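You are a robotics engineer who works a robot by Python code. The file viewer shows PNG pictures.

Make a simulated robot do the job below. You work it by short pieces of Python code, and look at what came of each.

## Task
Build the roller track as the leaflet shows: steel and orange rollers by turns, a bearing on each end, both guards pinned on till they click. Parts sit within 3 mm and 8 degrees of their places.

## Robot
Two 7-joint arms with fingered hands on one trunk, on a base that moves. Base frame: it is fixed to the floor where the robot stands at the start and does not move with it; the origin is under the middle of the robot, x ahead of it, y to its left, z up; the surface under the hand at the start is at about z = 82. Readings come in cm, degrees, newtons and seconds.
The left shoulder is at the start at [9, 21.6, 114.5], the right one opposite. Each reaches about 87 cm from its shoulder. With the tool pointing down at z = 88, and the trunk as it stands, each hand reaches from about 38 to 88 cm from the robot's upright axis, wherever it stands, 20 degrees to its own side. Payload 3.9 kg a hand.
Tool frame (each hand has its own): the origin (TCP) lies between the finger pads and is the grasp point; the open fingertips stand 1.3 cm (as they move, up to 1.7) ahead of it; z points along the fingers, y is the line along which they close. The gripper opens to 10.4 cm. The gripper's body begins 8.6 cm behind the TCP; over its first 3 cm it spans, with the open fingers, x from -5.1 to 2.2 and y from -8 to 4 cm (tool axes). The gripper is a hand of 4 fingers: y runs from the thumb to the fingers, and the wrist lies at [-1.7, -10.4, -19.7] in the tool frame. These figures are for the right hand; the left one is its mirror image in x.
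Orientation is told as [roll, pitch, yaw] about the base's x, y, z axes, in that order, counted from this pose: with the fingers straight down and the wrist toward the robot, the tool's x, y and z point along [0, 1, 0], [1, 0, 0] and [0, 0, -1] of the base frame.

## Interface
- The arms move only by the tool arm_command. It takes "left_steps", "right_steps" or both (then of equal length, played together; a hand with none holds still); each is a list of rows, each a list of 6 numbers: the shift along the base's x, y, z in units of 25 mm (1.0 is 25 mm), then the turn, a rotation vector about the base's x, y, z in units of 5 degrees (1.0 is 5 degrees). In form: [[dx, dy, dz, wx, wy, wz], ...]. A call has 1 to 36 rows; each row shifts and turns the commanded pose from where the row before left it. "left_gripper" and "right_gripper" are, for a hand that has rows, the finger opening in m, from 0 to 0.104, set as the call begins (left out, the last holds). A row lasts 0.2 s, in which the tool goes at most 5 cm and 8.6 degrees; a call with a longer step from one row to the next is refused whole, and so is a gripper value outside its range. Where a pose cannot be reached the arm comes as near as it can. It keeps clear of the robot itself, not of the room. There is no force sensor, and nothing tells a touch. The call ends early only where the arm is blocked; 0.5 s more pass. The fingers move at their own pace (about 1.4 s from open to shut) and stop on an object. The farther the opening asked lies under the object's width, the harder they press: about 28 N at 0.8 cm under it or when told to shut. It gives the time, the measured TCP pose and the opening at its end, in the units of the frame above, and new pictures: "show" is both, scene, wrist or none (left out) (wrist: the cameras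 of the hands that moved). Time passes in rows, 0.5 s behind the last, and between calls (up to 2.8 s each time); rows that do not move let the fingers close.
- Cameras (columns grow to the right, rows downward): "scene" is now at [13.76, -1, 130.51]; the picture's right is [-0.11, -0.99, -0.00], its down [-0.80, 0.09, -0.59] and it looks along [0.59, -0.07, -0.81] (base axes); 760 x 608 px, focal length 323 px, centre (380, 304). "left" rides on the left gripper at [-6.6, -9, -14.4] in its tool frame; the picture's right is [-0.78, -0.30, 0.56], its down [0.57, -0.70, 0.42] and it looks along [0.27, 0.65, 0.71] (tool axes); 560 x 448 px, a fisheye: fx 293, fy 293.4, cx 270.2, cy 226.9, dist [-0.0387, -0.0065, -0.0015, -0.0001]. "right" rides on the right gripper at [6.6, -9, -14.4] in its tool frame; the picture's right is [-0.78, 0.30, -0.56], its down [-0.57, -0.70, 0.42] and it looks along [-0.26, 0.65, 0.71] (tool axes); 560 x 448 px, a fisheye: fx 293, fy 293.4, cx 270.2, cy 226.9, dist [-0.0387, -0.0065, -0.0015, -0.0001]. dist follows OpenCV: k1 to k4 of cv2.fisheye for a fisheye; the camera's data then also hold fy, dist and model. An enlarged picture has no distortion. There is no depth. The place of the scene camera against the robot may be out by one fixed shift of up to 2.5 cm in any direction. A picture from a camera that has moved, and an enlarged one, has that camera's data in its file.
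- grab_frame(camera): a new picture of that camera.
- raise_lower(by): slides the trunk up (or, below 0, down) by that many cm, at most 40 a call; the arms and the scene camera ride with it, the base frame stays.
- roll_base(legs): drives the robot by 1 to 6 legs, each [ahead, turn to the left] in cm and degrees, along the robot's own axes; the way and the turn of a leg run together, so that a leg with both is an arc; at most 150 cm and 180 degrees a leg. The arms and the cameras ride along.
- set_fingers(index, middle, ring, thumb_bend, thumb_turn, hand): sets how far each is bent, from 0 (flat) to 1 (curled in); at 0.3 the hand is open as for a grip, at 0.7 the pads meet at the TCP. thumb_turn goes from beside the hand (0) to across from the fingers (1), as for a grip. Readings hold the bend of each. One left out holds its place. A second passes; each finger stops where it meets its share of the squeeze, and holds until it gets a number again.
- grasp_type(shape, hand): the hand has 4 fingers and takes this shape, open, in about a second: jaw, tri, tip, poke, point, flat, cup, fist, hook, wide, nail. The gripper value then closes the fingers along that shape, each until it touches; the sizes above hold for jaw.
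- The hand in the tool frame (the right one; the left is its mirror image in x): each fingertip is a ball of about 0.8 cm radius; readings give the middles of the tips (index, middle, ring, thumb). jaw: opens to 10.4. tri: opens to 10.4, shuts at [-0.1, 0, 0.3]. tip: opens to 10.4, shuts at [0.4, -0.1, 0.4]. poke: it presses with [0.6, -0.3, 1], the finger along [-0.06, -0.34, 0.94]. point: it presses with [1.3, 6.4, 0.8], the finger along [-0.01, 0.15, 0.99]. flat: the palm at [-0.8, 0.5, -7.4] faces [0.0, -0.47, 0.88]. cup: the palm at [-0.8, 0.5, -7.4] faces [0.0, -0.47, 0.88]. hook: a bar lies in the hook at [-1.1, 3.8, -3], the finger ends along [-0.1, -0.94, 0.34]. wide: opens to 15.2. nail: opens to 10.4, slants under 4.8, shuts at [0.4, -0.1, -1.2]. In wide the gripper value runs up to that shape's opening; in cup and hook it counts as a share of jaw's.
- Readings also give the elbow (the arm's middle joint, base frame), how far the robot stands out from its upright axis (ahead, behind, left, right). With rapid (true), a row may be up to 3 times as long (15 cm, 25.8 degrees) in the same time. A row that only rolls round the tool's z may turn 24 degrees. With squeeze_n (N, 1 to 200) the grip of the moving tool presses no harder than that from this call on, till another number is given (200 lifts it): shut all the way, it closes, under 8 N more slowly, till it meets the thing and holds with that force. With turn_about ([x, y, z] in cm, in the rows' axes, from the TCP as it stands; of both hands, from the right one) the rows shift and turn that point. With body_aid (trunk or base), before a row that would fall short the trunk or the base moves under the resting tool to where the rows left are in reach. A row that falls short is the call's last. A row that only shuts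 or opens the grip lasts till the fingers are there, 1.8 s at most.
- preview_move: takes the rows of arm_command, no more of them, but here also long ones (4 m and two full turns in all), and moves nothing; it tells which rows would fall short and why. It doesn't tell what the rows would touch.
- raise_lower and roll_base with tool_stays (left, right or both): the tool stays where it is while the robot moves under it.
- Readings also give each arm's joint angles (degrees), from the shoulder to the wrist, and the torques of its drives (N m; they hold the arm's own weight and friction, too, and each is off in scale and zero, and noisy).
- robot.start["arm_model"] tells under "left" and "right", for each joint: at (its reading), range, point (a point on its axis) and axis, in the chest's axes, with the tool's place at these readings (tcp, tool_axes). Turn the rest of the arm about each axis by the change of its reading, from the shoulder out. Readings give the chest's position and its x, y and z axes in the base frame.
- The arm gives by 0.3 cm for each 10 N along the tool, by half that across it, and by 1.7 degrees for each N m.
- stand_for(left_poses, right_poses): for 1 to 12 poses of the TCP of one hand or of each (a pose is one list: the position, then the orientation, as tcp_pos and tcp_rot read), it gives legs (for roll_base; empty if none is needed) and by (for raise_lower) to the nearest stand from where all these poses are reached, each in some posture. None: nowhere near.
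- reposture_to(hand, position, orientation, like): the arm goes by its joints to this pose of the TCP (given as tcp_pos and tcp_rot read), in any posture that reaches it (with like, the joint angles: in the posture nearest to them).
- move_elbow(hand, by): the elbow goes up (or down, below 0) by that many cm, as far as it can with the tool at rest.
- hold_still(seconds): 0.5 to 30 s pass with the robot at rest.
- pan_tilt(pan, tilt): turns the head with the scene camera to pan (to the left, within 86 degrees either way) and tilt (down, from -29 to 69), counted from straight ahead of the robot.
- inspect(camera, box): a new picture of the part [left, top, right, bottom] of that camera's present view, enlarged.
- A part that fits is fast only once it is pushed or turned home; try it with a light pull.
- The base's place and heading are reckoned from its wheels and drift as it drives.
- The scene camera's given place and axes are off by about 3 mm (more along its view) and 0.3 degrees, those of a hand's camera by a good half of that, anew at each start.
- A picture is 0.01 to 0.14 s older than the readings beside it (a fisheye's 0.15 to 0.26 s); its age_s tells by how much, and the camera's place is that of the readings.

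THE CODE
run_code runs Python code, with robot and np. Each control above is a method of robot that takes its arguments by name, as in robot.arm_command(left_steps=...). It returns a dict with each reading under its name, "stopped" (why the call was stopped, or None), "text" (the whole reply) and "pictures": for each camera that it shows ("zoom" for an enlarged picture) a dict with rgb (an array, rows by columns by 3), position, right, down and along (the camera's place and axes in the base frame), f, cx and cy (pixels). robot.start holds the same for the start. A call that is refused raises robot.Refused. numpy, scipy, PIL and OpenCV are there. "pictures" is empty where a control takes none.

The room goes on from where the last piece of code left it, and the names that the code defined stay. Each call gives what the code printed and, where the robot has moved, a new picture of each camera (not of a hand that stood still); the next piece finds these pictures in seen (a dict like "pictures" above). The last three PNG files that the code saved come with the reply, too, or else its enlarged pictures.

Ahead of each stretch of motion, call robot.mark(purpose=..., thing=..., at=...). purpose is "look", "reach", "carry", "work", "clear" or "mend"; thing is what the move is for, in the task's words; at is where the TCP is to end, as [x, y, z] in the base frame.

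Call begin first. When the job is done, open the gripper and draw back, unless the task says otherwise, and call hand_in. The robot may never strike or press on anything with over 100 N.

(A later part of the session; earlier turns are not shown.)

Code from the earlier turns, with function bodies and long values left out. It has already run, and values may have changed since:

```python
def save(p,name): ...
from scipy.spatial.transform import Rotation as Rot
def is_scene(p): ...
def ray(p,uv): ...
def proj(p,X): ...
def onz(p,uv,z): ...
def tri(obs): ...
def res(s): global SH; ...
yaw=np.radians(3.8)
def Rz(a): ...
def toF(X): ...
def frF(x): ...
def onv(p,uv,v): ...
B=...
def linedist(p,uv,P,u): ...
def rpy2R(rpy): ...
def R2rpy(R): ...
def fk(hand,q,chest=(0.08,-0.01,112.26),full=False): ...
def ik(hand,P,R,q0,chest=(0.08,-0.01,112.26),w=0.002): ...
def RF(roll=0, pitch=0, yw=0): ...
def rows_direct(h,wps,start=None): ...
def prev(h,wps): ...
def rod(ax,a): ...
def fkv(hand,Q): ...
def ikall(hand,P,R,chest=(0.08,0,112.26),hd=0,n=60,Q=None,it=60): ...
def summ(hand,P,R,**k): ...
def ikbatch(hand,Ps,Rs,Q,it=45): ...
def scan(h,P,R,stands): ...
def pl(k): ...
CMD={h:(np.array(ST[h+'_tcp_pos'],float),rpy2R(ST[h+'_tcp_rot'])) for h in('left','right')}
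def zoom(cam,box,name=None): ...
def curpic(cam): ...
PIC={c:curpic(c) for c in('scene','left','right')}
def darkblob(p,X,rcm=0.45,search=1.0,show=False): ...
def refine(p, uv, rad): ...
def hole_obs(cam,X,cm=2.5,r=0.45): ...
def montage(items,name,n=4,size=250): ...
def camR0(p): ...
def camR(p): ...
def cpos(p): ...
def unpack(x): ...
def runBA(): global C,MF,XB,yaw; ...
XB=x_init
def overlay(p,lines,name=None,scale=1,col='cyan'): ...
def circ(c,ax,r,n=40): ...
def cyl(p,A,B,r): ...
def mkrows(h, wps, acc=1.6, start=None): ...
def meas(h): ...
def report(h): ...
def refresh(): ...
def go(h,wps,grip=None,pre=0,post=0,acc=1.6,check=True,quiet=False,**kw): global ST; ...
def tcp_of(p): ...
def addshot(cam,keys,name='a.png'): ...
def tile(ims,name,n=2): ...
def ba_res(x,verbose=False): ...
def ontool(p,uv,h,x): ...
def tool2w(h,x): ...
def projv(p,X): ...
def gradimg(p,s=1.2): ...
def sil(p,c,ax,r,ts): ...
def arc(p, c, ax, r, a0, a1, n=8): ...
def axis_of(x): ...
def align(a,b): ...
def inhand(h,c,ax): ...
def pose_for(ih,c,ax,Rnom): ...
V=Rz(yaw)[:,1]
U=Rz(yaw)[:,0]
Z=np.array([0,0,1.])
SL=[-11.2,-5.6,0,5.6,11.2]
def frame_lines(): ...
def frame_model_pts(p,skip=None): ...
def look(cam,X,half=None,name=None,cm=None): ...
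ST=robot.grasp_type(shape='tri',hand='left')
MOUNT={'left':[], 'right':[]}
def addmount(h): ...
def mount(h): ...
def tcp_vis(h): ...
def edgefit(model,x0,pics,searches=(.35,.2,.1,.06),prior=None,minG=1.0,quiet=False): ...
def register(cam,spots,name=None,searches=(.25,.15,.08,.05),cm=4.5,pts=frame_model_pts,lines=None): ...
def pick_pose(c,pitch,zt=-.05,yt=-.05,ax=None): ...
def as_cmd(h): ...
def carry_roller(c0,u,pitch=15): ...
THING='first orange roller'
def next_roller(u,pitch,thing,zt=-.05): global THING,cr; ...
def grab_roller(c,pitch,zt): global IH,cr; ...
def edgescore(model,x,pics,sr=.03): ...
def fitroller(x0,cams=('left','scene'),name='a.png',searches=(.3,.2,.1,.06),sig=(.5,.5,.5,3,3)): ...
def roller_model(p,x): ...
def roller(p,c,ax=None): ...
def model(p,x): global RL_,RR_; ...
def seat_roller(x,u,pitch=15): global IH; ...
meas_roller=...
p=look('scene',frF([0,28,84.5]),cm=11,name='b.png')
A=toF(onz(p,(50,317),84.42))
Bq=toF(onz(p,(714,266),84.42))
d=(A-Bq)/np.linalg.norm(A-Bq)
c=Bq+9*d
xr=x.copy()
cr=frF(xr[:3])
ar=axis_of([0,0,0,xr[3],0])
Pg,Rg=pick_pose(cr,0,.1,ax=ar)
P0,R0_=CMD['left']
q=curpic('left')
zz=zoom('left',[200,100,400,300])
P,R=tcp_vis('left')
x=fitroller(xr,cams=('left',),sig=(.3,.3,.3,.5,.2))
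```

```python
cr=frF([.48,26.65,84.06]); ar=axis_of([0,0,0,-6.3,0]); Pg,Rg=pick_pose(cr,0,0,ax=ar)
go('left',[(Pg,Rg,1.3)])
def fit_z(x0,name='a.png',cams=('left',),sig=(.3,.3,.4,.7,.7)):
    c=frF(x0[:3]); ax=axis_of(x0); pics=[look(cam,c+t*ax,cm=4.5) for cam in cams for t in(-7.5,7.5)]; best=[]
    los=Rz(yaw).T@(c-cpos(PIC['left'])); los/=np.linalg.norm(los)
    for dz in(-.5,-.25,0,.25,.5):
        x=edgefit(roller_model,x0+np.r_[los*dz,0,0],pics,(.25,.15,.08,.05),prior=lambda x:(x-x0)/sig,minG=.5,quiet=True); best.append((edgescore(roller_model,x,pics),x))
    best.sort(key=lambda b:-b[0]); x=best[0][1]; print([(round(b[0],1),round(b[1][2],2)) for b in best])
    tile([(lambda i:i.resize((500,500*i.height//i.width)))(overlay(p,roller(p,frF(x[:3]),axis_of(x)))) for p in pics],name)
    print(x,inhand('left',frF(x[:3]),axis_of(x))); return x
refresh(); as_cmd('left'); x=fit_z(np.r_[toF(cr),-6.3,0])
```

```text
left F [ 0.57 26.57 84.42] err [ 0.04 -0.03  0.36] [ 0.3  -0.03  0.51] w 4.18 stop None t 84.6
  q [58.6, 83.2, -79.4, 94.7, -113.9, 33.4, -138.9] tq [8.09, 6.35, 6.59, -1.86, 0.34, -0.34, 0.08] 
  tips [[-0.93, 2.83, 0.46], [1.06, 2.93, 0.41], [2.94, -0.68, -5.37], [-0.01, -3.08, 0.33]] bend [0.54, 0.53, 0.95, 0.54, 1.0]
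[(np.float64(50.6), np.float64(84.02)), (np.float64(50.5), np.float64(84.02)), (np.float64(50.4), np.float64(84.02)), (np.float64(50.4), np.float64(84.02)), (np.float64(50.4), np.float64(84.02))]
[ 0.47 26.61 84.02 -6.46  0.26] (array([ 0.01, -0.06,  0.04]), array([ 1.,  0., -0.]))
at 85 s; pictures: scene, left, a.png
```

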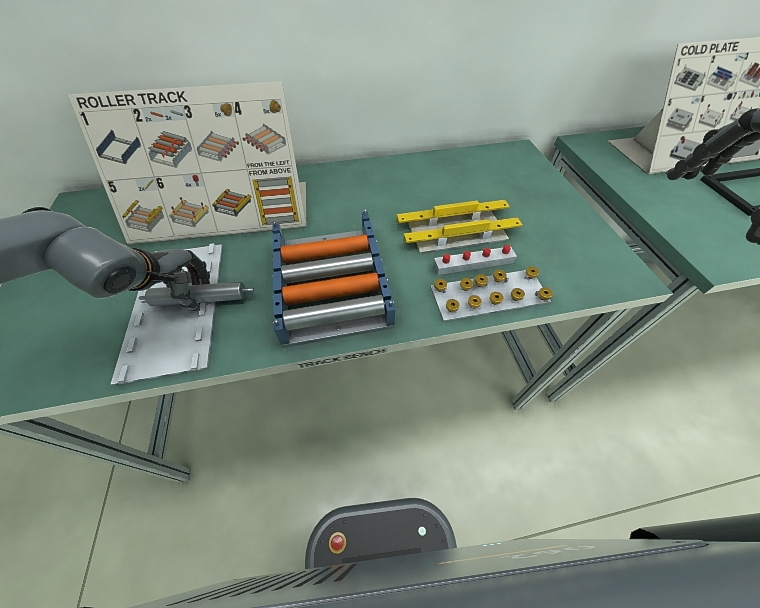

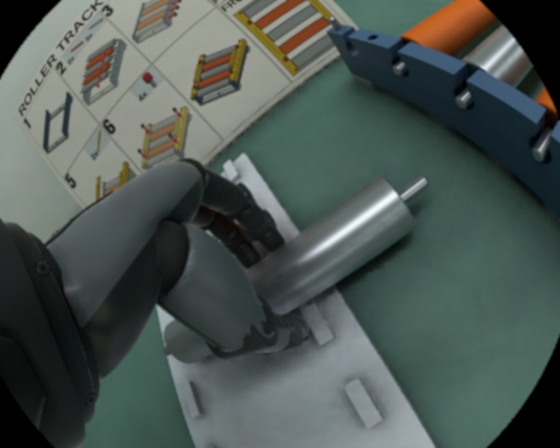

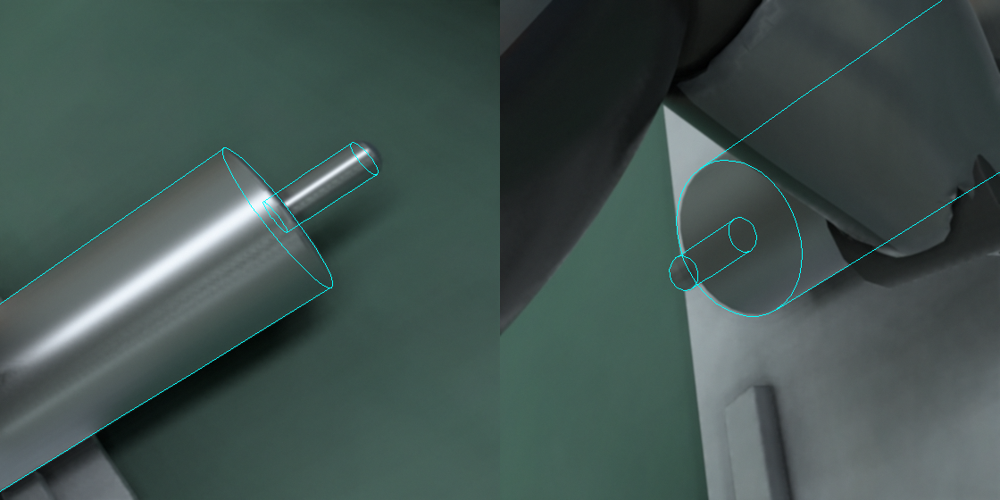

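```python
go('left',[],grip=0,post=4,squeeze_n=24)
refresh(); as_cmd('left'); x=fit_z(x,'b.png')
P0,R0_=CMD['left']
go('left',[(P0+[0,0,2.8],R0_,.9)],acc=.8)
refresh(); as_cmd('left'); x=fit_z(x+np.array([0,0,2.8,0,0]))
```

```text
left F [ 0.73 26.55 84.45] err [ 0.2  -0.04  0.39] [ 0.19 -0.12  0.51] w 2.51 stop None t 86.5
  q [58.7, 83.2, -79.4, 94.8, -114.0, 33.3, -138.8] tq [7.74, 6.69, 5.46, -1.98, 0.32, 0.06, -0.05] 
  tips [[-0.85, 1.88, 0.41], [1.1, 2.12, 0.45], [3.01, -0.7, -6.11], [0.07, -2.51, 0.37]] bend [0.6, 0.6, 1.0, 0.6, 1.0]
[(np.float64(51.7), np.float64(84.0)), (np.float64(51.7), np.float64(84.0)), (np.float64(51.7), np.float64(84.0)), (np.float64(51.7), np.float64(83.99)), (np.float64(51.6), np.float64(83.99))]
[ 0.32 26.73 84.   -6.19  0.42] (array([ 0.11, -0.21,  0.06]), array([ 1.  , -0.  , -0.01]))
left F [ 0.63 26.76 86.93] err [0.11 0.17 0.07] [0.33 0.27 0.61] w 2.49 stop None t 87.7
  q [60.2, 85.7, -78.4, 96.8, -110.5, 35.6, -141.3] tq [10.83, 8.46, 9.2, -2.79, 0.56, -0.74, 0.08] 
  tips [[-0.85, 1.88, 0.41], [1.1, 2.12, 0.45], [2.95, -0.48, -6.45], [0.07, -2.51, 0.37]] bend [0.6, 0.6, 1.0, 0.6, 1.0]
[(np.float64(53.3), np.float64(86.74)), (np.float64(53.3), np.float64(86.74)), (np.float64(53.3), np.float64(86.74)), (np.float64(53.3), np.float64(86.74)), (np.float64(53.3), np.float64(86.74))]
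[ 0.35 26.74 86.74 -6.36 -0.1 ] (array([ 0.13, -0.19,  0.12]), array([1., 0., 0.]))
at 88 s; pictures: scene, left, b.png, a.png
```

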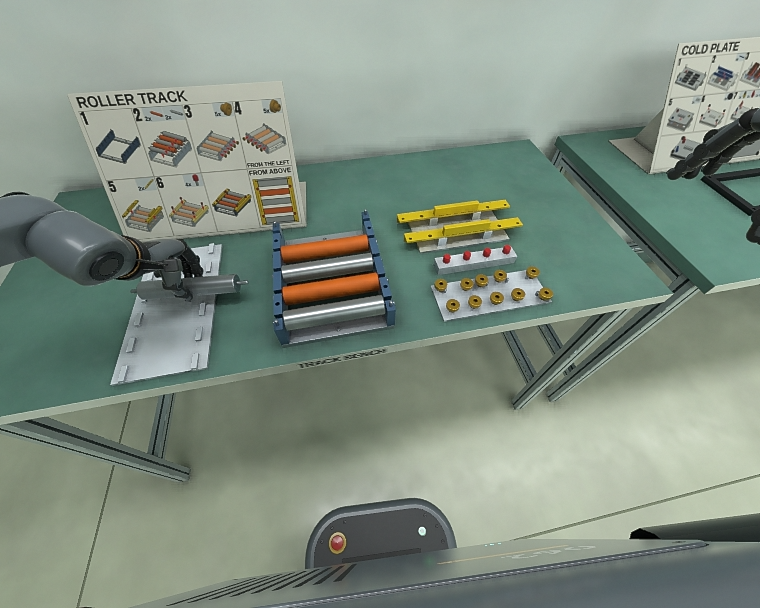

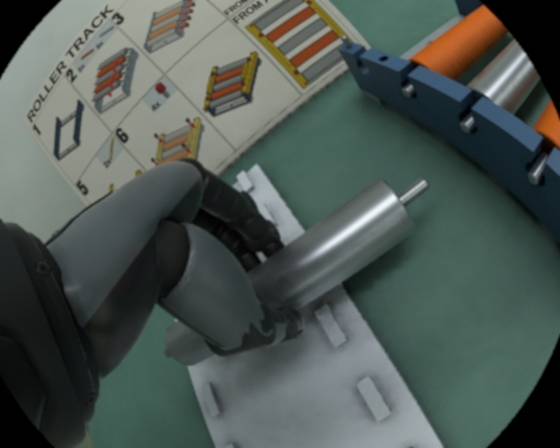

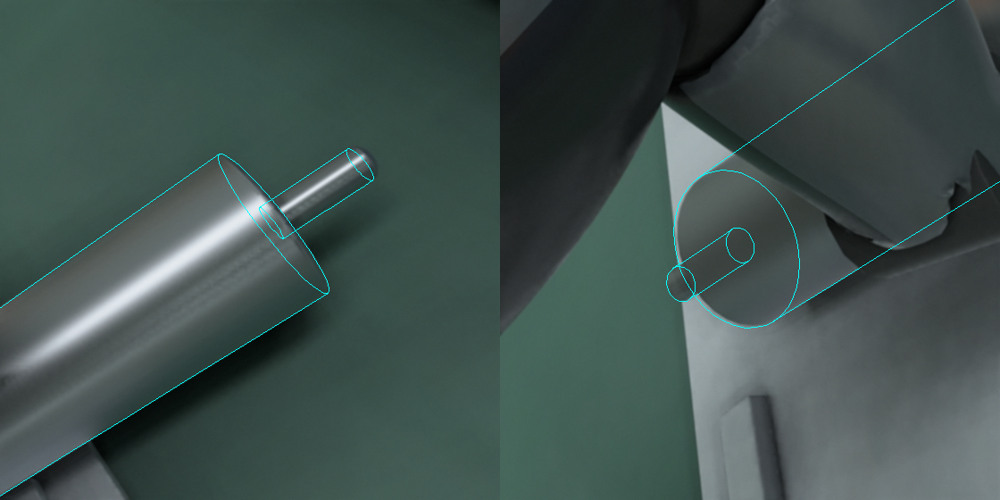

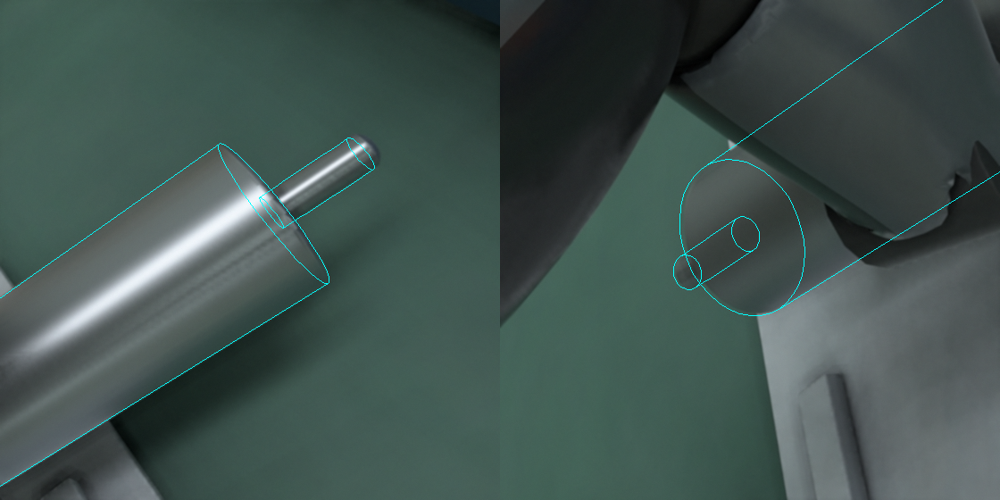

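```python
IH=inhand('left',frF(x[:3]),axis_of(x)); Rn=RF(0,13,0); P0,R0_=CMD['left']
robot.mark(purpose='carry',thing=THING,at=pose_for(IH,frF([11.2,0,86.7]),V,Rn)[0].tolist())
go('left',[(P0+[0,0,6.],R0_,2,3.5),(*pose_for(IH,frF([11.2,0,92.8]),V,Rn),2.6,1.9),(*pose_for(IH,frF([11.2,0,90.7]),V,Rn),1.4)],acc=.55)
x=meas_roller(11.2,90.7)
```

```text
left F [11.48 -0.1  90.83] err [0.07 0.03 0.05] [0.47 0.   0.25] w 0.46 stop None t 92.0
  q [80.5, 30.3, -75.5, 44.6, -105.8, 64.4, -140.7] tq [15.43, 5.94, 6.11, -1.07, 0.42, -0.42, 0.07] 
  tips [[-0.79, 1.13, 0.35], [1.11, 0.89, 0.37], [3.02, -0.66, -5.49], [-0.02, -1.07, 0.22]] bend [0.67, 0.69, 0.96, 0.68, 1.0]
fit n 150 median 0.003 inliers 1.0
left d [ 0.05  0.17 -0.07  0.01  0.02  0.13]
fit n 128 median 0.003 inliers 1.0
scene d [ 0.05  0.04 -0.02  0.02  0.01  0.04]
[45, 44, 42, 41, 35]
roller in F [11.44  0.2  90.23  1.01  2.21]
in hand (array([0.32, 0.15, 0.53]), array([ 1.  , -0.02, -0.03]))
at 92 s; pictures: scene, left, a.png
```

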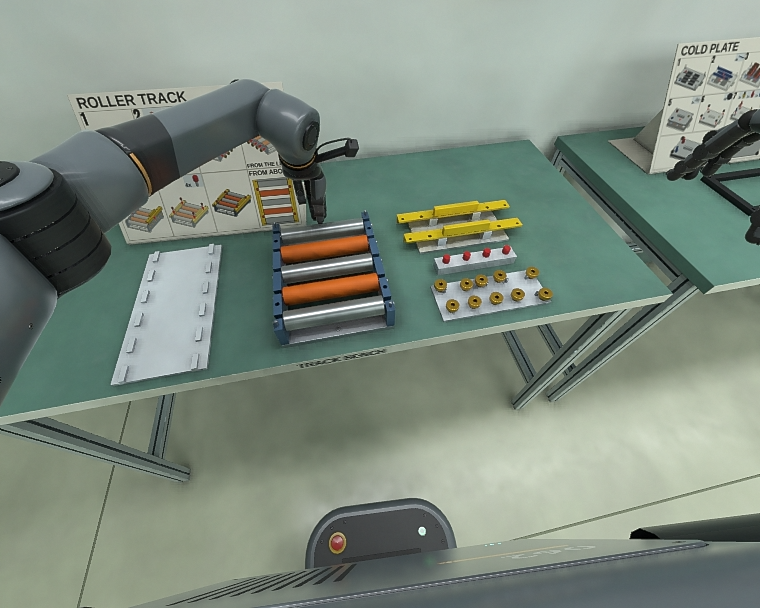

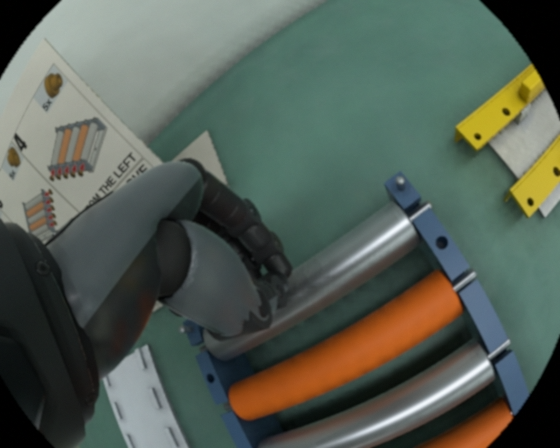

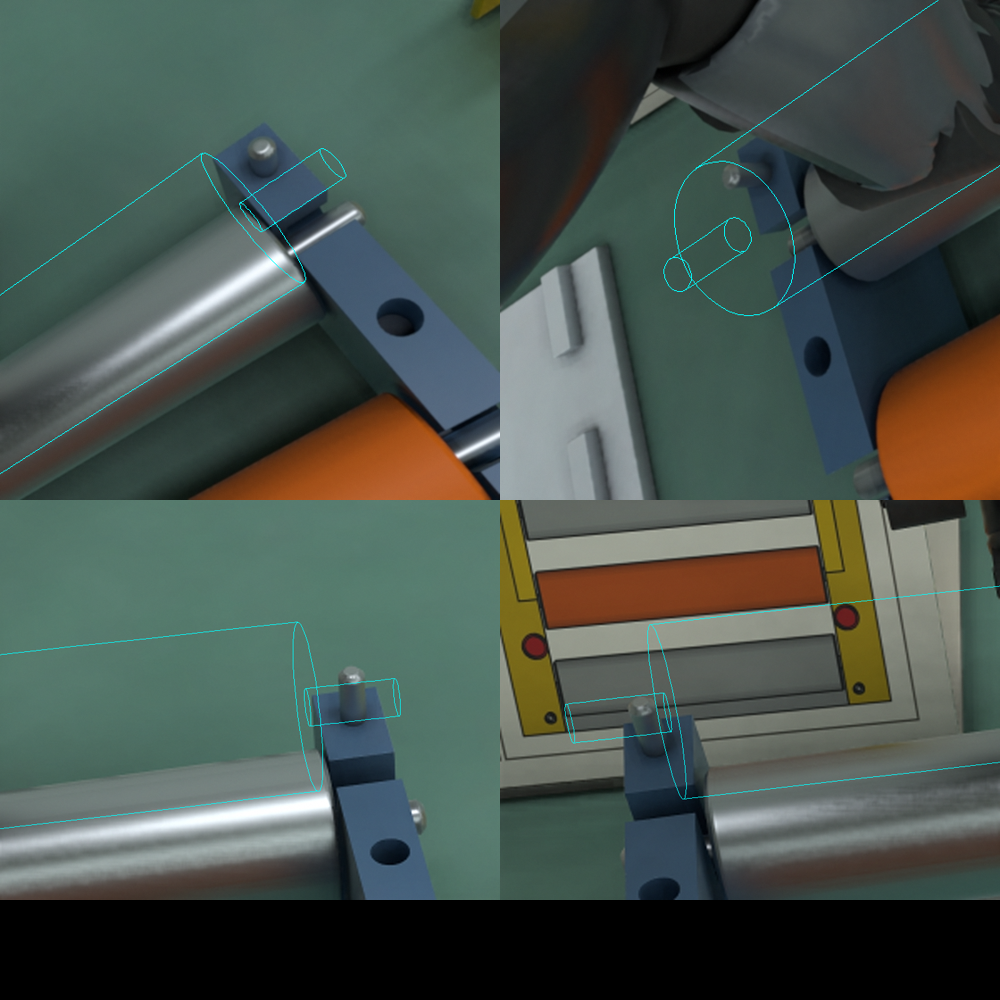

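```python
register('right',[(-9,-10,88.3),(0,-10,88.3),(9,-10,88.3),(6,10,88.3)],searches=(.4,.25,.15,.08,.05))
ps=[look('right',frF([u,-10.9,86.8]),cm=2.2) for u in SL]
def seat_lines(u,sg,zc,r): return [circ(frF([u,sg*10.7,zc]),V,r)]
tile([overlay(p,seat_lines(u,-1,86.8,.85)+[(circ(frF([u,-11.1,86.7]),V,.3),'red')]).resize((400,400)) for p,u in zip(ps,SL)],'a.png',3)
pb=look('scene',frF([0,0,87]),cm=15,name='b.png')
pc=look('right',[44.3,-29.3,83.5],cm=3,name='c.png')
```

```text
fit n 177 median 0.002 inliers 1.0
right d [ 0.23  0.22  0.11  0.04 -0.03 -0.02]
at 92 s; pictures: a.png, b.png, c.png
```

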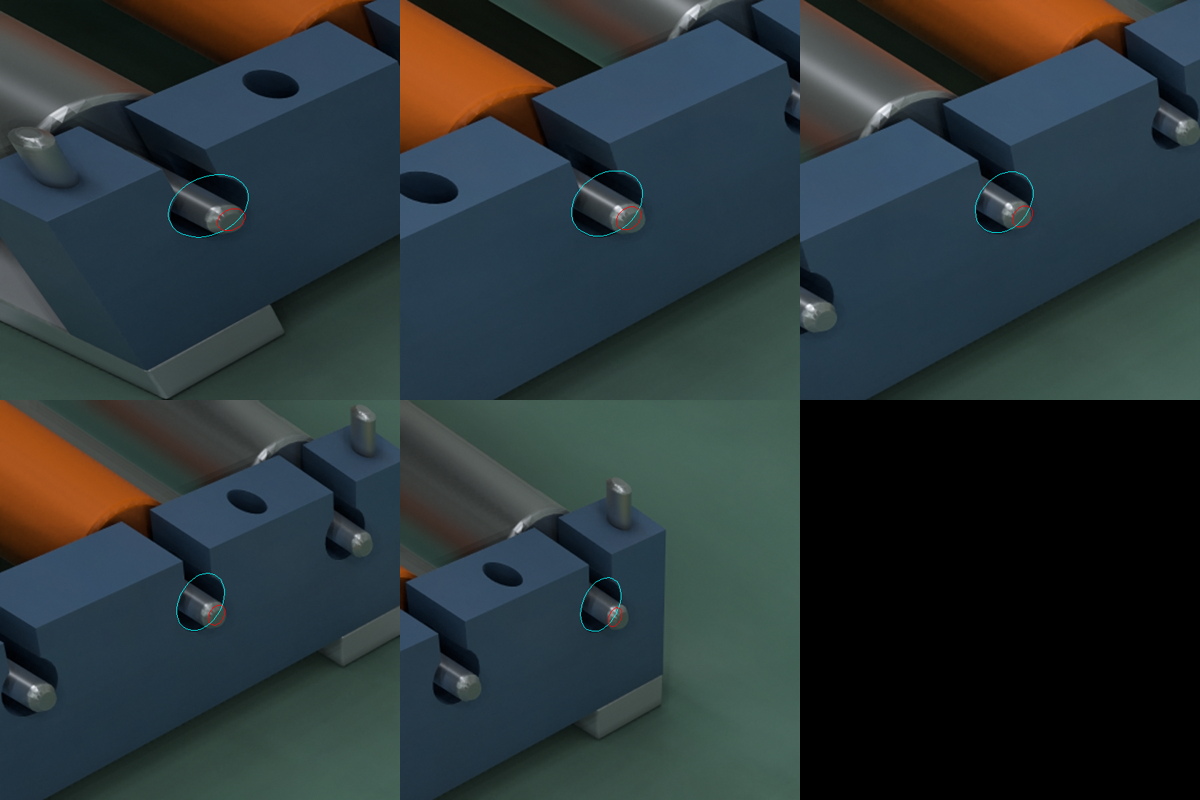

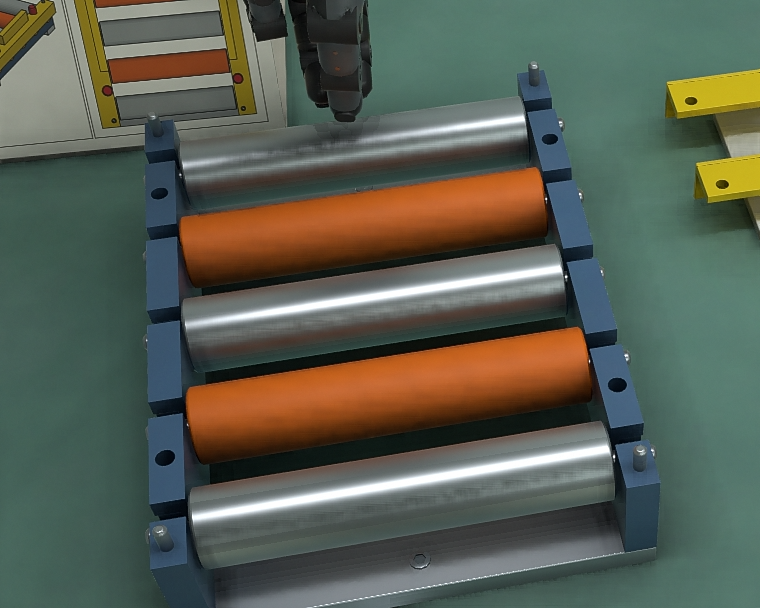

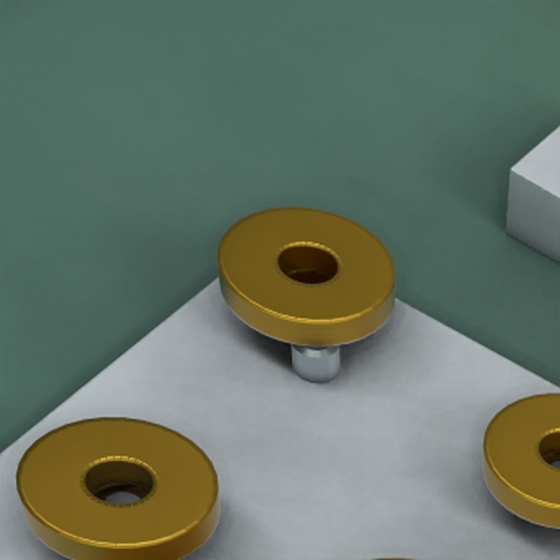

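```python
def ring(c,ax,r,a0=0,a1=360,n=16,ref=None):
    ax=np.array(ax,float); w=np.array(Z if ref is None else ref,float); w=w-ax*(w@ax)
    if np.linalg.norm(w)<.1: w=U-ax*(U@ax)
    w/=np.linalg.norm(w); b=np.cross(ax,w); A=np.radians(np.linspace(a0,a1,n,endpoint=(a1-a0<360)))
    return [np.array(c)+r*(np.cos(a)*w+np.sin(a)*b) for a in A],[-np.sin(a)*w+np.cos(a)*b for a in A]
def seat_model(p,x):
    X=[];T=[]
    for u in SL:
        a,b=ring(frF([u+x[2],-10.7,x[0]]),V,x[1],45,315,24); X+=a;T+=b
    return X,T
print('seat z,r,du',edgefit(seat_model,[86.8,.85,0],ps,(.15,.08,.05),minG=.4))
FR,FT,BR,SR,SLn=1.35,1.0,.45,.8,1.0
def bear_model(p,c,ax):
    # c: middle of the flange's outer face, ax: toward the sleeve
    X=[];T=[]; facing=(cpos(p)-c)@ax<0
    parts=[sil(p,c,ax,FR,np.linspace(.15,FT-.15,4))]
    if facing: parts+=[arc(p,c+.02*ax,ax,FR-.02,105,255,12),arc(p,c+(FT-.02)*ax,ax,FR-.02,-75,75,12),ring(c,ax,BR,n=10)]
    else: parts+=[arc(p,c+.02*ax,ax,FR-.02,-75,75,12),arc(p,c+(FT-.02)*ax,ax,FR-.02,105,255,12)]
    for a,b in parts: X+=a;T+=b
    return X,T
def bear_lines(p,c,ax):
    c=np.array(c); return cyl(p,c,c+FT*ax,FR)+cyl(p,c+FT*ax,c+(FT+SLn)*ax,SR)+[circ(c,ax,BR)]
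BF={}
for k,o in B.items():
    if k[0] in'nf' and len(k)==2:
        for p,uv in o: p.pop('_d',None)
        X=tri(o)[0]; BF[k]=Rz(np.radians(XB[2])).T@(X-[XB[0],XB[1],0])
print({k:v.round(2).tolist() for k,v in BF.items()})
ims=[]
for k in('n1','f1','n3'):
    pics=[look(c,frF(BF[k])-[0,0,.6],cm=2.4) for c in('right','scene')]
    def model(p,x):
        global FR,FT,BR
        FR,FT,BR=x[3:6]; return bear_model(p,frF(x[:3]),-Z)
    xb=edgefit(model,np.r_[BF[k],1.35,1.,.45],pics,(.3,.2,.1,.05),minG=.5); print(k,xb); FR,FT,BR=xb[3:6]
    ims+=[(lambda i:i.resize((400,400*i.height//i.width)))(overlay(p,bear_lines(p,frF(xb[:3]),-Z))) for p in pics]
tile(ims,'a.png',2)
```

```text
fit n 197 median 0.003 inliers 0.98
seat z,r,du [86.76  0.82 -0.02]
{'n1': [-12.26, -22.78, 84.31], 'n2': [-12.25, -27.39, 84.29], 'n3': [-12.29, -32.01, 84.29], 'n4': [-12.3, -36.6, 84.27], 'n5': [-13.3, -42.06, 84.33], 'f1': [-6.81, -22.06, 84.28], 'f2': [-7.66, -27.38, 84.29], 'f3': [-7.31, -30.78, 84.31], 'f4': [-6.97, -35.08, 84.33], 'f5': [-7.47, -42.14, 84.44]}
fit n 84 median 0.007 inliers 0.99
n1 [-12.31 -22.78  84.35   1.3    0.89   0.43]
fit n 84 median 0.005 inliers 0.99
f1 [ -6.84 -22.08  84.34   1.29   0.88   0.43]
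fit n 84 median 0.006 inliers 1.0
n3 [-12.31 -31.98  84.35   1.3    0.88   0.44]
at 92 s; pictures: a.png
```

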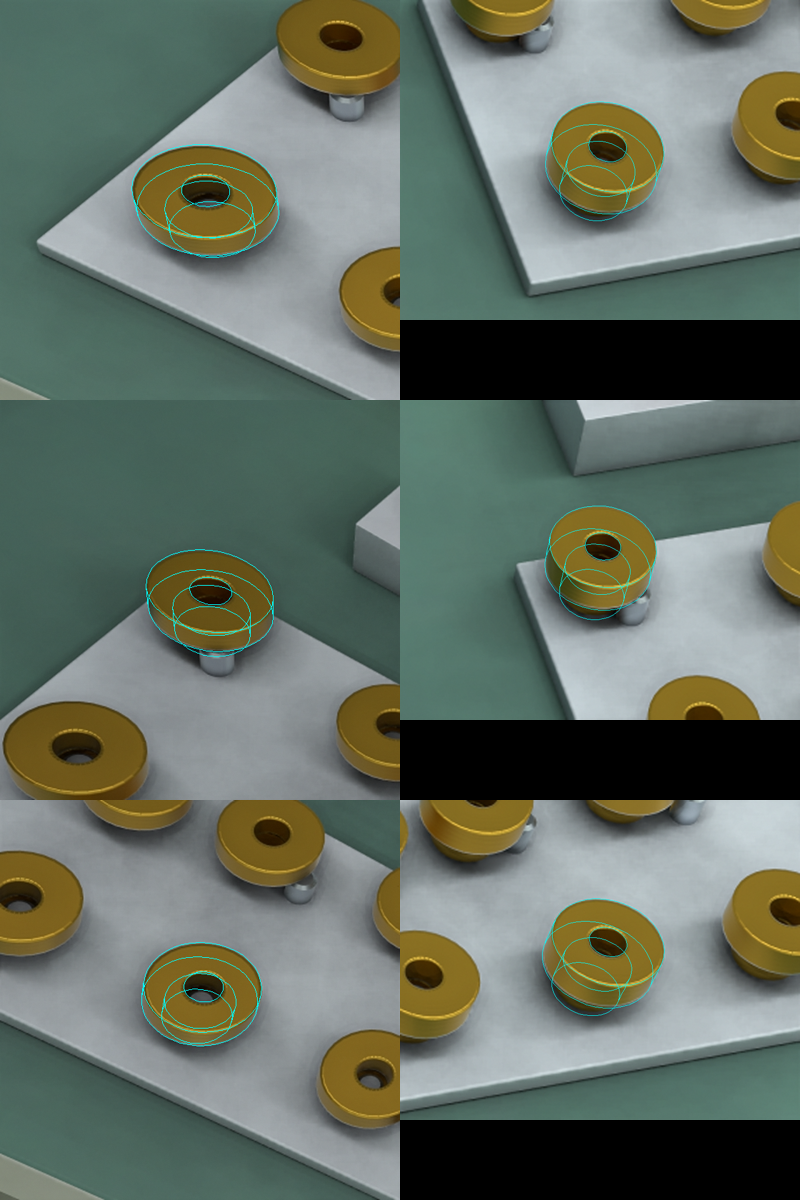

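```python
FR,FT,BR=1.3,.9,.43; ZS=86.75
for k in BF: BF[k][2]=84.35
for k,u in(('n5',11.2),('n4',5.6),('n3',0),('f5',-5.6),('f4',-11.2)):
    b=frF(BF[k])
    w=[(b+[0,0,6],RF(-45)),(b-[0,0,.3],RF(-45)),(b+[0,0,7],RF(-45)),(frF([u,-16,91]),RF(45)),(frF([u,-11.5,ZS]),RF(45)),(frF([u,-16,91]),RF(45)),(b+[0,0,6],RF(-45))]
    print(k,prev('right',w)['text'][:420].split('\n')[0])
ch=ST['chest position']
for k in('n5','n3','f4'):
    for yw in(0,25,45):
        o=summ('right',frF(BF[k]),RF(-45,0,yw),chest=ch,hd=-1.3)
        print(k,yw,' | '.join(f"{s} m{v[0]:.0f} {np.round(v[1]).astype(int)} el{np.round(v[2]).astype(int)}" for s,v in sorted(o.items())))
for u in(-11.2,11.2):
    o=summ('right',frF([u,-12,ZS]),RF(45),chest=ch,hd=-1.3)
    print(u,' | '.join(f"{s} m{v[0]:.0f} {np.round(v[1]).astype(int)} el{np.round(v[2]).astype(int)}" for s,v in sorted(o.items())))
```

```text
n5 every row is in reach
n4 every row is in reach
n3 every row is in reach
f5 every row is in reach
f4 every row is in reach
n5 0 + m10 [  91   73 -122  116 -154   70 -110] el[ 16 -55 127] | - m31 [ -8  12 -10 113 -33 -67  -5] el[ -5 -39  91]
n5 25 + m2 [ -16   24   13  120 -162   51  133] el[-10 -46  93] | - m23 [-13  62 -25 121 -10 -49  18] el[ -7 -59 105]
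n5 45 + m33 [ -21   52    6  111 -127   33  120] el[-11 -56 102] | - m30 [  55   99 -106  114  -50  -25   86] el[  2 -62 124]
n3 0 + m21 [  96   54 -122  113 -143   79 -101] el[ 23 -48 127] | - m33 [ -4  11 -25 111 -42 -77   6] el[ -3 -38  90]
n3 25 - m23 [-14  15 -21 121 -24 -58 -18] el[ -9 -40  91]
n3 45 + m14 [ -17   21    6  121 -150   49  113] el[-10 -44  93] | - m20 [  58   88 -108  124  -28  -42   64] el[  7 -61 121]
f4 0 + m21 [  94   56 -120  103 -143   72 -109] el[ 22 -49 126] | - m39 [  6  17 -24 102 -32 -76   9] el[  2 -41  92]
f4 25 - m31 [ -4  16 -16 113 -17 -57 -21] el[ -3 -41  91]
f4 45 + m19 [  -5   41   -1  110 -145   44  128] el[ -4 -52  97] | - m30 [  62   85 -108  114  -26  -33   67] el[  9 -60 121]
-11.2 + m37 [  65   75  -95  107 -108    1 -113] el[ 14 -58 120] | - m37 [  66   75  -97  107  -98   -1 -123] el[ 14 -58 120]
11.2 + m41 [  73   43 -106   64   21   14  130] el[ 24 -46 115] | - m62 [ 64  44 -76  72 102 -18  34] el[ 22 -47 112]
at 92 s; pictures: scene
```

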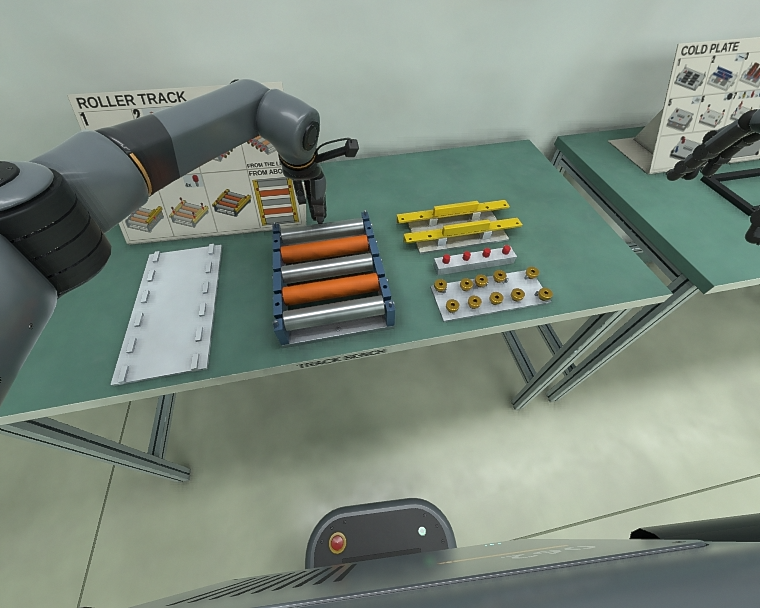

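```python
b=frF(BF['n5'])
robot.mark(purpose='reach',thing='first right bearing',at=(b-[0,0,.3]).tolist())
ST=robot.grasp_type(shape='tip',hand='right')
go('right',[(b+[0,0,12],RF(-45),4.5,5),(b+[0,0,3.2],RF(-45),2.5)],grip=3.7,post=1)
refresh(); addmount('right'); print(as_cmd('right'))
P,R=CMD['right']; tips=[P+R@t for t in np.array(ST['right_fingertips'])[[0,1,3]]]
p=look('right',b+[0,0,2],cm=5); overlay(p,[circ(t,t-cpos(p),.72) for t in tips]+bear_lines(p,b,-Z),'a.png',1.5)
p=look('scene',b+[0,0,3],cm=6); overlay(p,[circ(t,t-cpos(p),.72) for t in tips]+bear_lines(p,b,-Z),'b.png',1.3)
```

```text
right F [-13.52 -42.22  87.56] err [-0.22 -0.16  0.01] [0.2  0.2  0.31] w 3.49 stop None t 95.8
  q [8.7, 68.5, -42.0, 123.3, -3.1, -80.4, 40.5] tq [11.48, 6.55, 6.14, 4.75, -1.86, -0.09, 0.02] 
  tips [[0.95, 2.55, 0.46], [-1.07, -0.27, -4.59], [-2.94, -0.73, -5.44], [0.0, -2.78, 0.29]] bend [0.56, 0.93, 0.95, 0.57, 1.0]
[ 0.29  0.12 -0.04 -0.08 -0.22 -0.36]
at 96 s; pictures: scene, right, left, a.png, b.png
```

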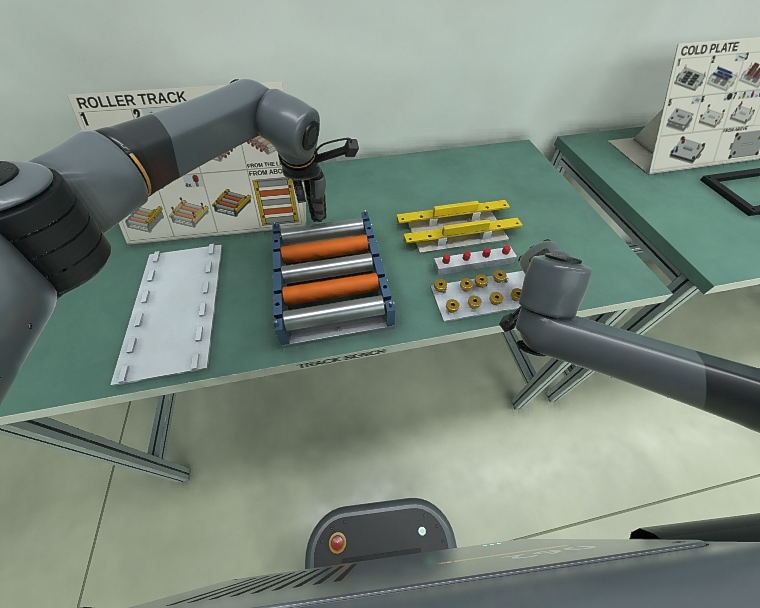

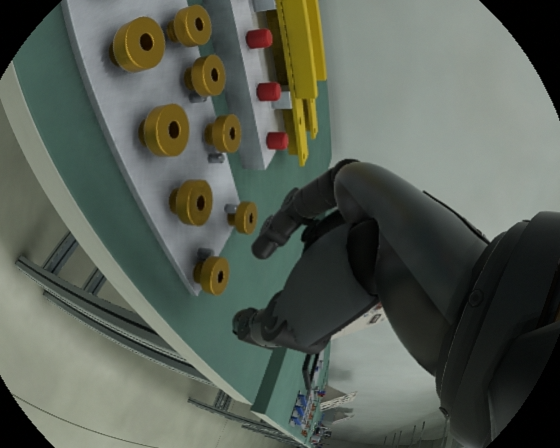

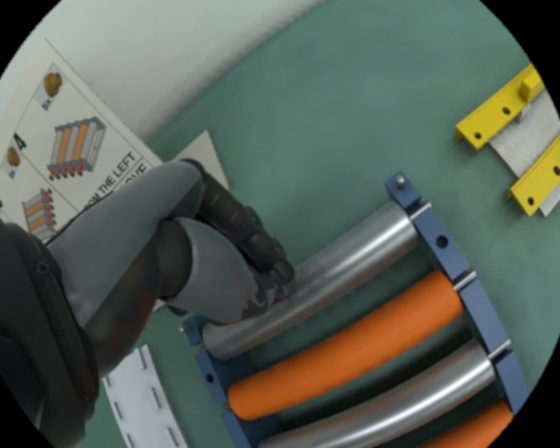

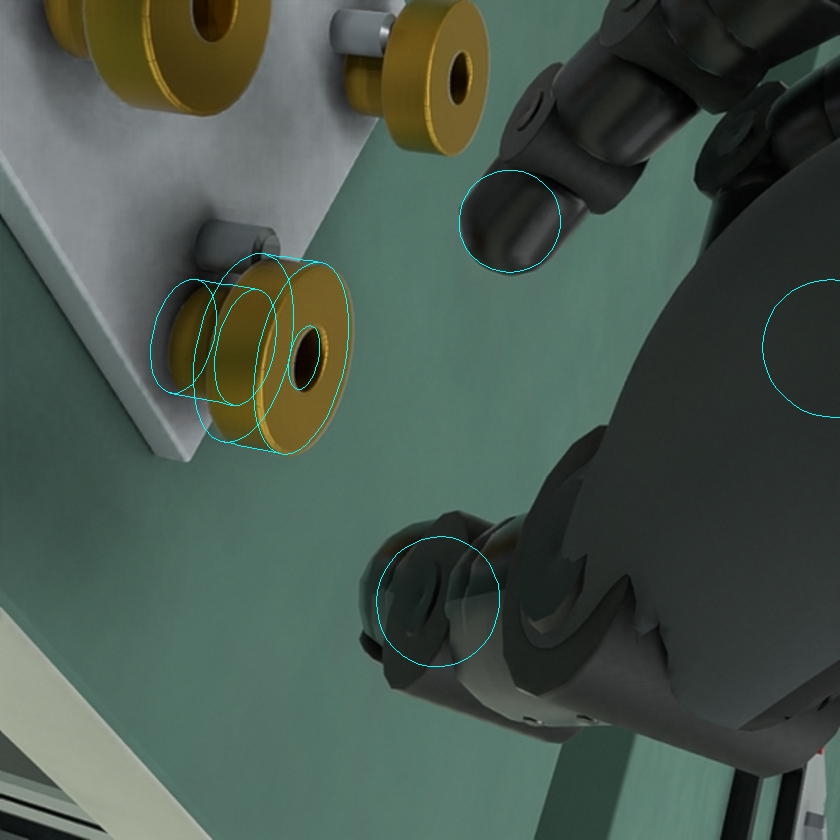

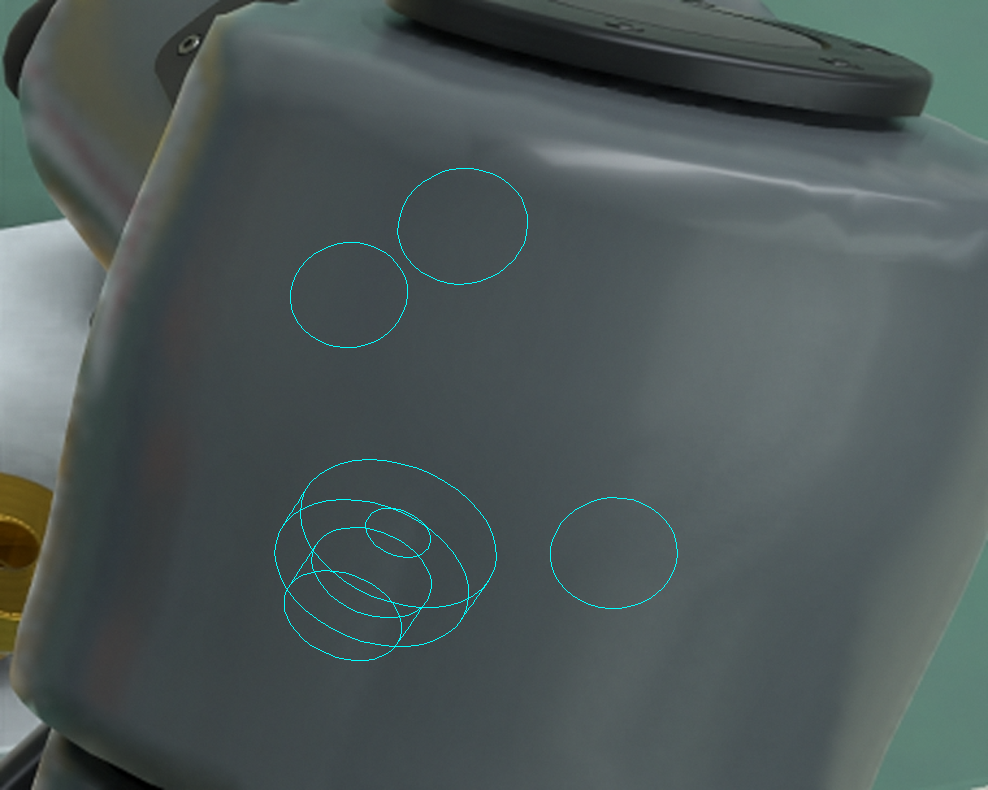

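```python
def bear_model(p,c,ax,sleeve=True):
    X=[];T=[]; facing=(cpos(p)-c)@ax<0
    parts=[sil(p,c,ax,FR,np.linspace(.15,FT-.15,5))]
    if facing: parts+=[arc(p,c+.02*ax,ax,FR-.02,105,255,14),arc(p,c+(FT-.02)*ax,ax,FR-.02,-75,75,14),ring(c,ax,BR,n=12)]
    else: parts+=[arc(p,c+.02*ax,ax,FR-.02,-75,75,14),arc(p,c+(FT-.02)*ax,ax,FR-.02,105,255,14)]
    if sleeve:
        parts+=[sil(p,c,ax,SR,np.linspace(FT+SLn-.45,FT+SLn-.15,3))]
        parts+=[arc(p,c+(FT+SLn)*ax,ax,SR-.05,-60,60,8) if facing else arc(p,c+(FT+SLn)*ax,ax,SR-.05,120,240,8)]
    for a,b in parts: X+=a;T+=b
    return X,T
ims=[];SR,SLn=.8,.8
for k in('n5','n4','n3','f5'):
    p=look('right',frF(BF[k])-[0,0,.8],cm=1.9)
    def model(p,x):
        global FT,BR,SR,SLn
        FT,BR,SR,SLn=x[3:7]; return bear_model(p,frF(x[:3]),-Z)
    xb=edgefit(model,np.r_[BF[k]+[0,0,.1],.85,.43,.8,.85],[p],(.3,.2,.1,.05,.03),minG=.4); print(k,xb); model(p,xb)
    ims+=[overlay(p,bear_lines(p,frF(xb[:3]),-Z))]
    if k=='n4': save(p,'b.png')
tile(ims,'a.png',2)
```

```text
fit n 62 median 0.002 inliers 1.0
n5 [-13.2  -42.25  84.32   0.85   0.43   0.77   0.95]
fit n 61 median 0.003 inliers 1.0
n4 [-12.17 -36.7   84.33   0.85   0.44   0.95   0.77]
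fit n 60 median 0.003 inliers 1.0
n3 [-12.15 -32.08  84.33   0.86   0.44   0.99   0.7 ]
fit n 58 median 0.002 inliers 1.0
f5 [ -7.28 -42.47  84.35   0.84   0.43   0.78   0.91]
at 96 s; pictures: b.png, a.png
```

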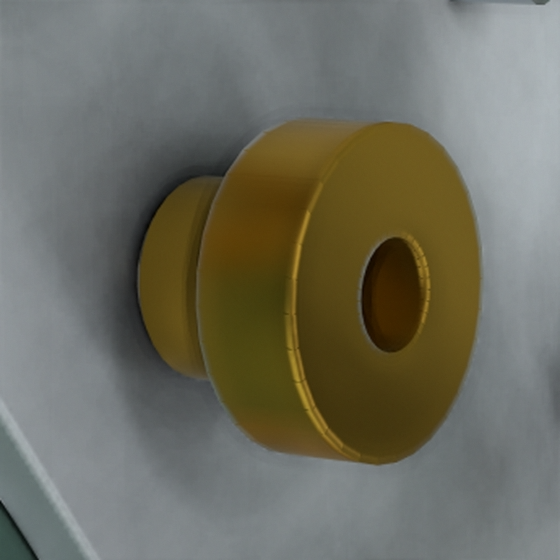

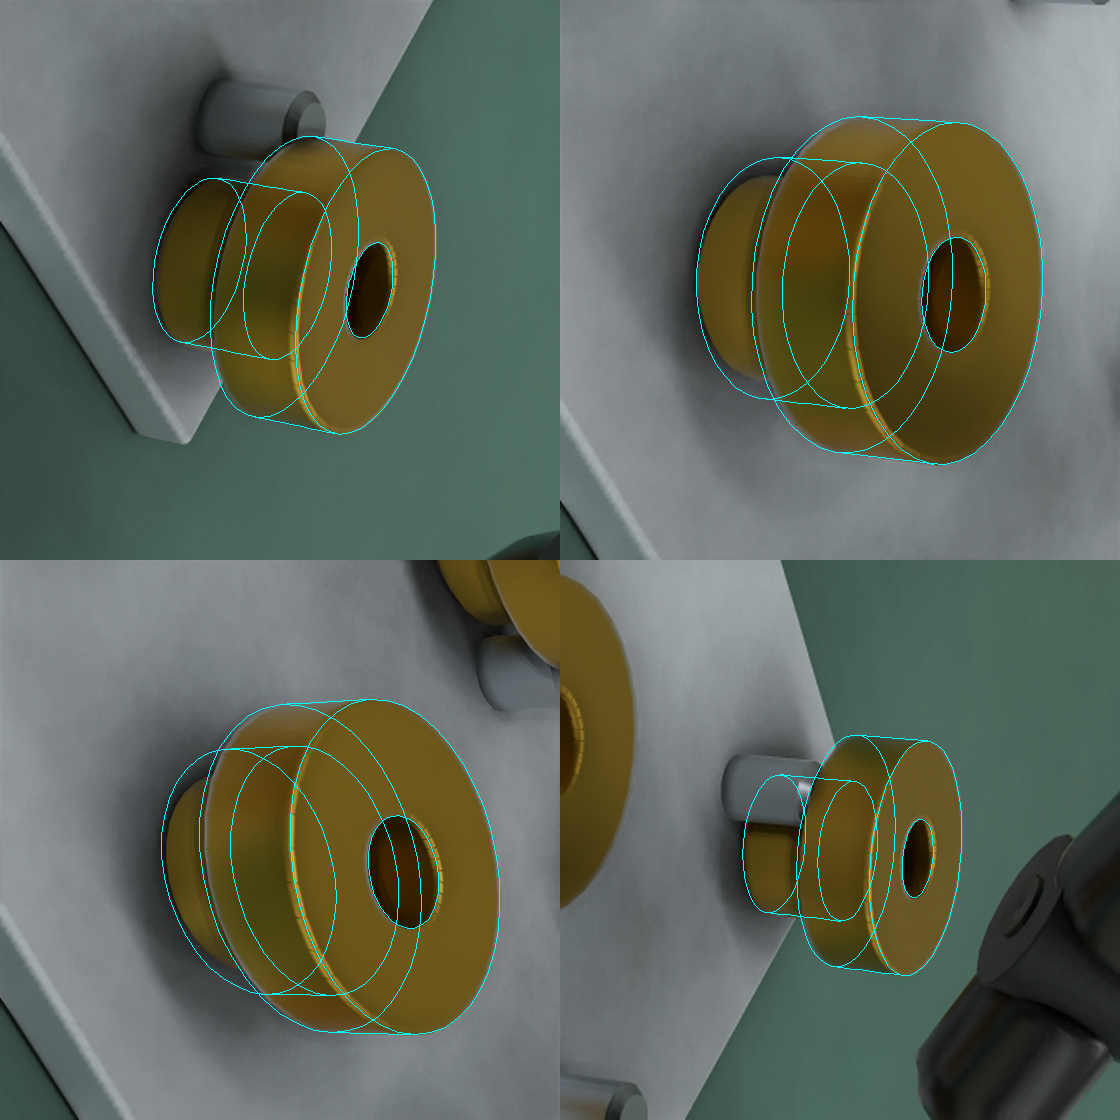

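```python
FR,FT,BR,SR,SLn=1.29,.85,.43,.78,.95
def gripframe(h,ti=None,tt=None):
    s=1 if h=='right' else -1
    ti=np.array([.85*s,1.8,.43]) if ti is None else np.array(ti); tt=np.array([0,-1.95,.28]) if tt is None else np.array(tt)
    y=(ti-tt)/np.linalg.norm(ti-tt); z=np.array([0,0,1.]); z=z-y*(z@y); z/=np.linalg.norm(z)
    return (ti+tt)/2,np.array([np.cross(y,z),y,z]).T
def pinch_pose(h,c,RG):
    m,G=gripframe(h); R=RG@G.T; return np.array(c)-R@m,R
def fitbear(c0,ax0,cams,name='a.png',free_ax=True,sig=.4,sleeve=True,searches=(.3,.2,.1,.05),cm=2.4,asig=6,starts=None):
    c0=np.array(c0,float); ax0=np.array(ax0,float); e1=np.cross(ax0,U); e1/=np.linalg.norm(e1); e2=np.cross(ax0,e1)
    pics=[look(c,c0+.7*ax0,cm=cm) for c in cams]
    def pose(x):
        a=ax0+np.radians(x[3])*e1+np.radians(x[4])*e2; return c0+x[:3],a/np.linalg.norm(a)
    model=lambda p,x:bear_model(p,*pose(x),sleeve=sleeve)
    sg=np.r_[[sig]*3,[asig if free_ax else .01]*2]; best=[]
    for s in starts or [np.zeros(5)]+[np.r_[d,0,0] for d in(.2*U,-.2*U,.2*V,-.2*V,.2*Z,-.2*Z)]:
        x=edgefit(model,s,pics,searches,prior=lambda x:x/sg,minG=.4,quiet=True); best.append((edgescore(model,x,pics),x))
    best.sort(key=lambda b:-b[0]); c,ax=pose(best[0][1])
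    tile([(lambda i:i.resize((500,500*i.height//i.width)))(overlay(p,bear_lines(p,c,ax))) for p in pics],name,3)
    print('score',[int(b[0]) for b in best],'face',toF(c),'axis',(Rz(yaw).T@ax).round(3).tolist()); return c,ax
c,_=fitbear(frF([-13.25,-42.15,84.35]),-Z,['right'],free_ax=False)
Pg,Rg=pinch_pose('right',c-[0,0,.35],RF(-45))
go('right',[(Pg+[0,0,2],Rg,1.5,1),(Pg,Rg,1.)])
refresh(); as_cmd('right'); c,ax=fitbear(c,-Z,['right'],free_ax=False)
def pinch_report(h,c,ax):
    P,R=CMD[h]; t=np.array(ST[h+'_fingertips']); ti,tt=P+R@t[0],P+R@t[3]; m,G=gripframe(h); mid=P+R@m
    print('depth of tips',((ti-c)@ax).round(2),((tt-c)@ax).round(2),'mid off (F)',Rz(yaw).T@(mid-c),'axis in tool',R.T@ax,'face in tool',R.T@(c-P))
pinch_report('right',c,ax)
```

```text
score [60, 60, 60, 60, 60, 60, 60] face [-13.23 -42.2   84.36] axis [0.0, -0.0, -1.0]
right F [-13.41 -42.24  84.65] err [-0.15  0.01  0.09] [-0.04  0.06  0.27] w 3.49 stop None t 97.7
  q [6.9, 62.4, -45.8, 116.5, -17.5, -81.5, 54.4] tq [10.84, 6.58, 5.78, 5.26, -1.96, -0.12, 0.05] 
  tips [[0.95, 2.55, 0.46], [-1.07, -0.27, -4.59], [-2.94, -0.73, -5.44], [0.0, -2.78, 0.29]] bend [0.56, 0.93, 0.95, 0.57, 1.0]
score [63, 63, 63, 63, 63, 35, 23] face [-13.37 -42.17  84.09] axis [-0.0, 0.0, -1.0]
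depth of tips 0.04 0.25 mid off (F) [ 0.14 -0.03 -0.09] axis in tool [ 0.68 -0.18  0.71] face in tool [ 0.36 -0.2   0.26]
at 98 s; pictures: scene, right, a.png
```

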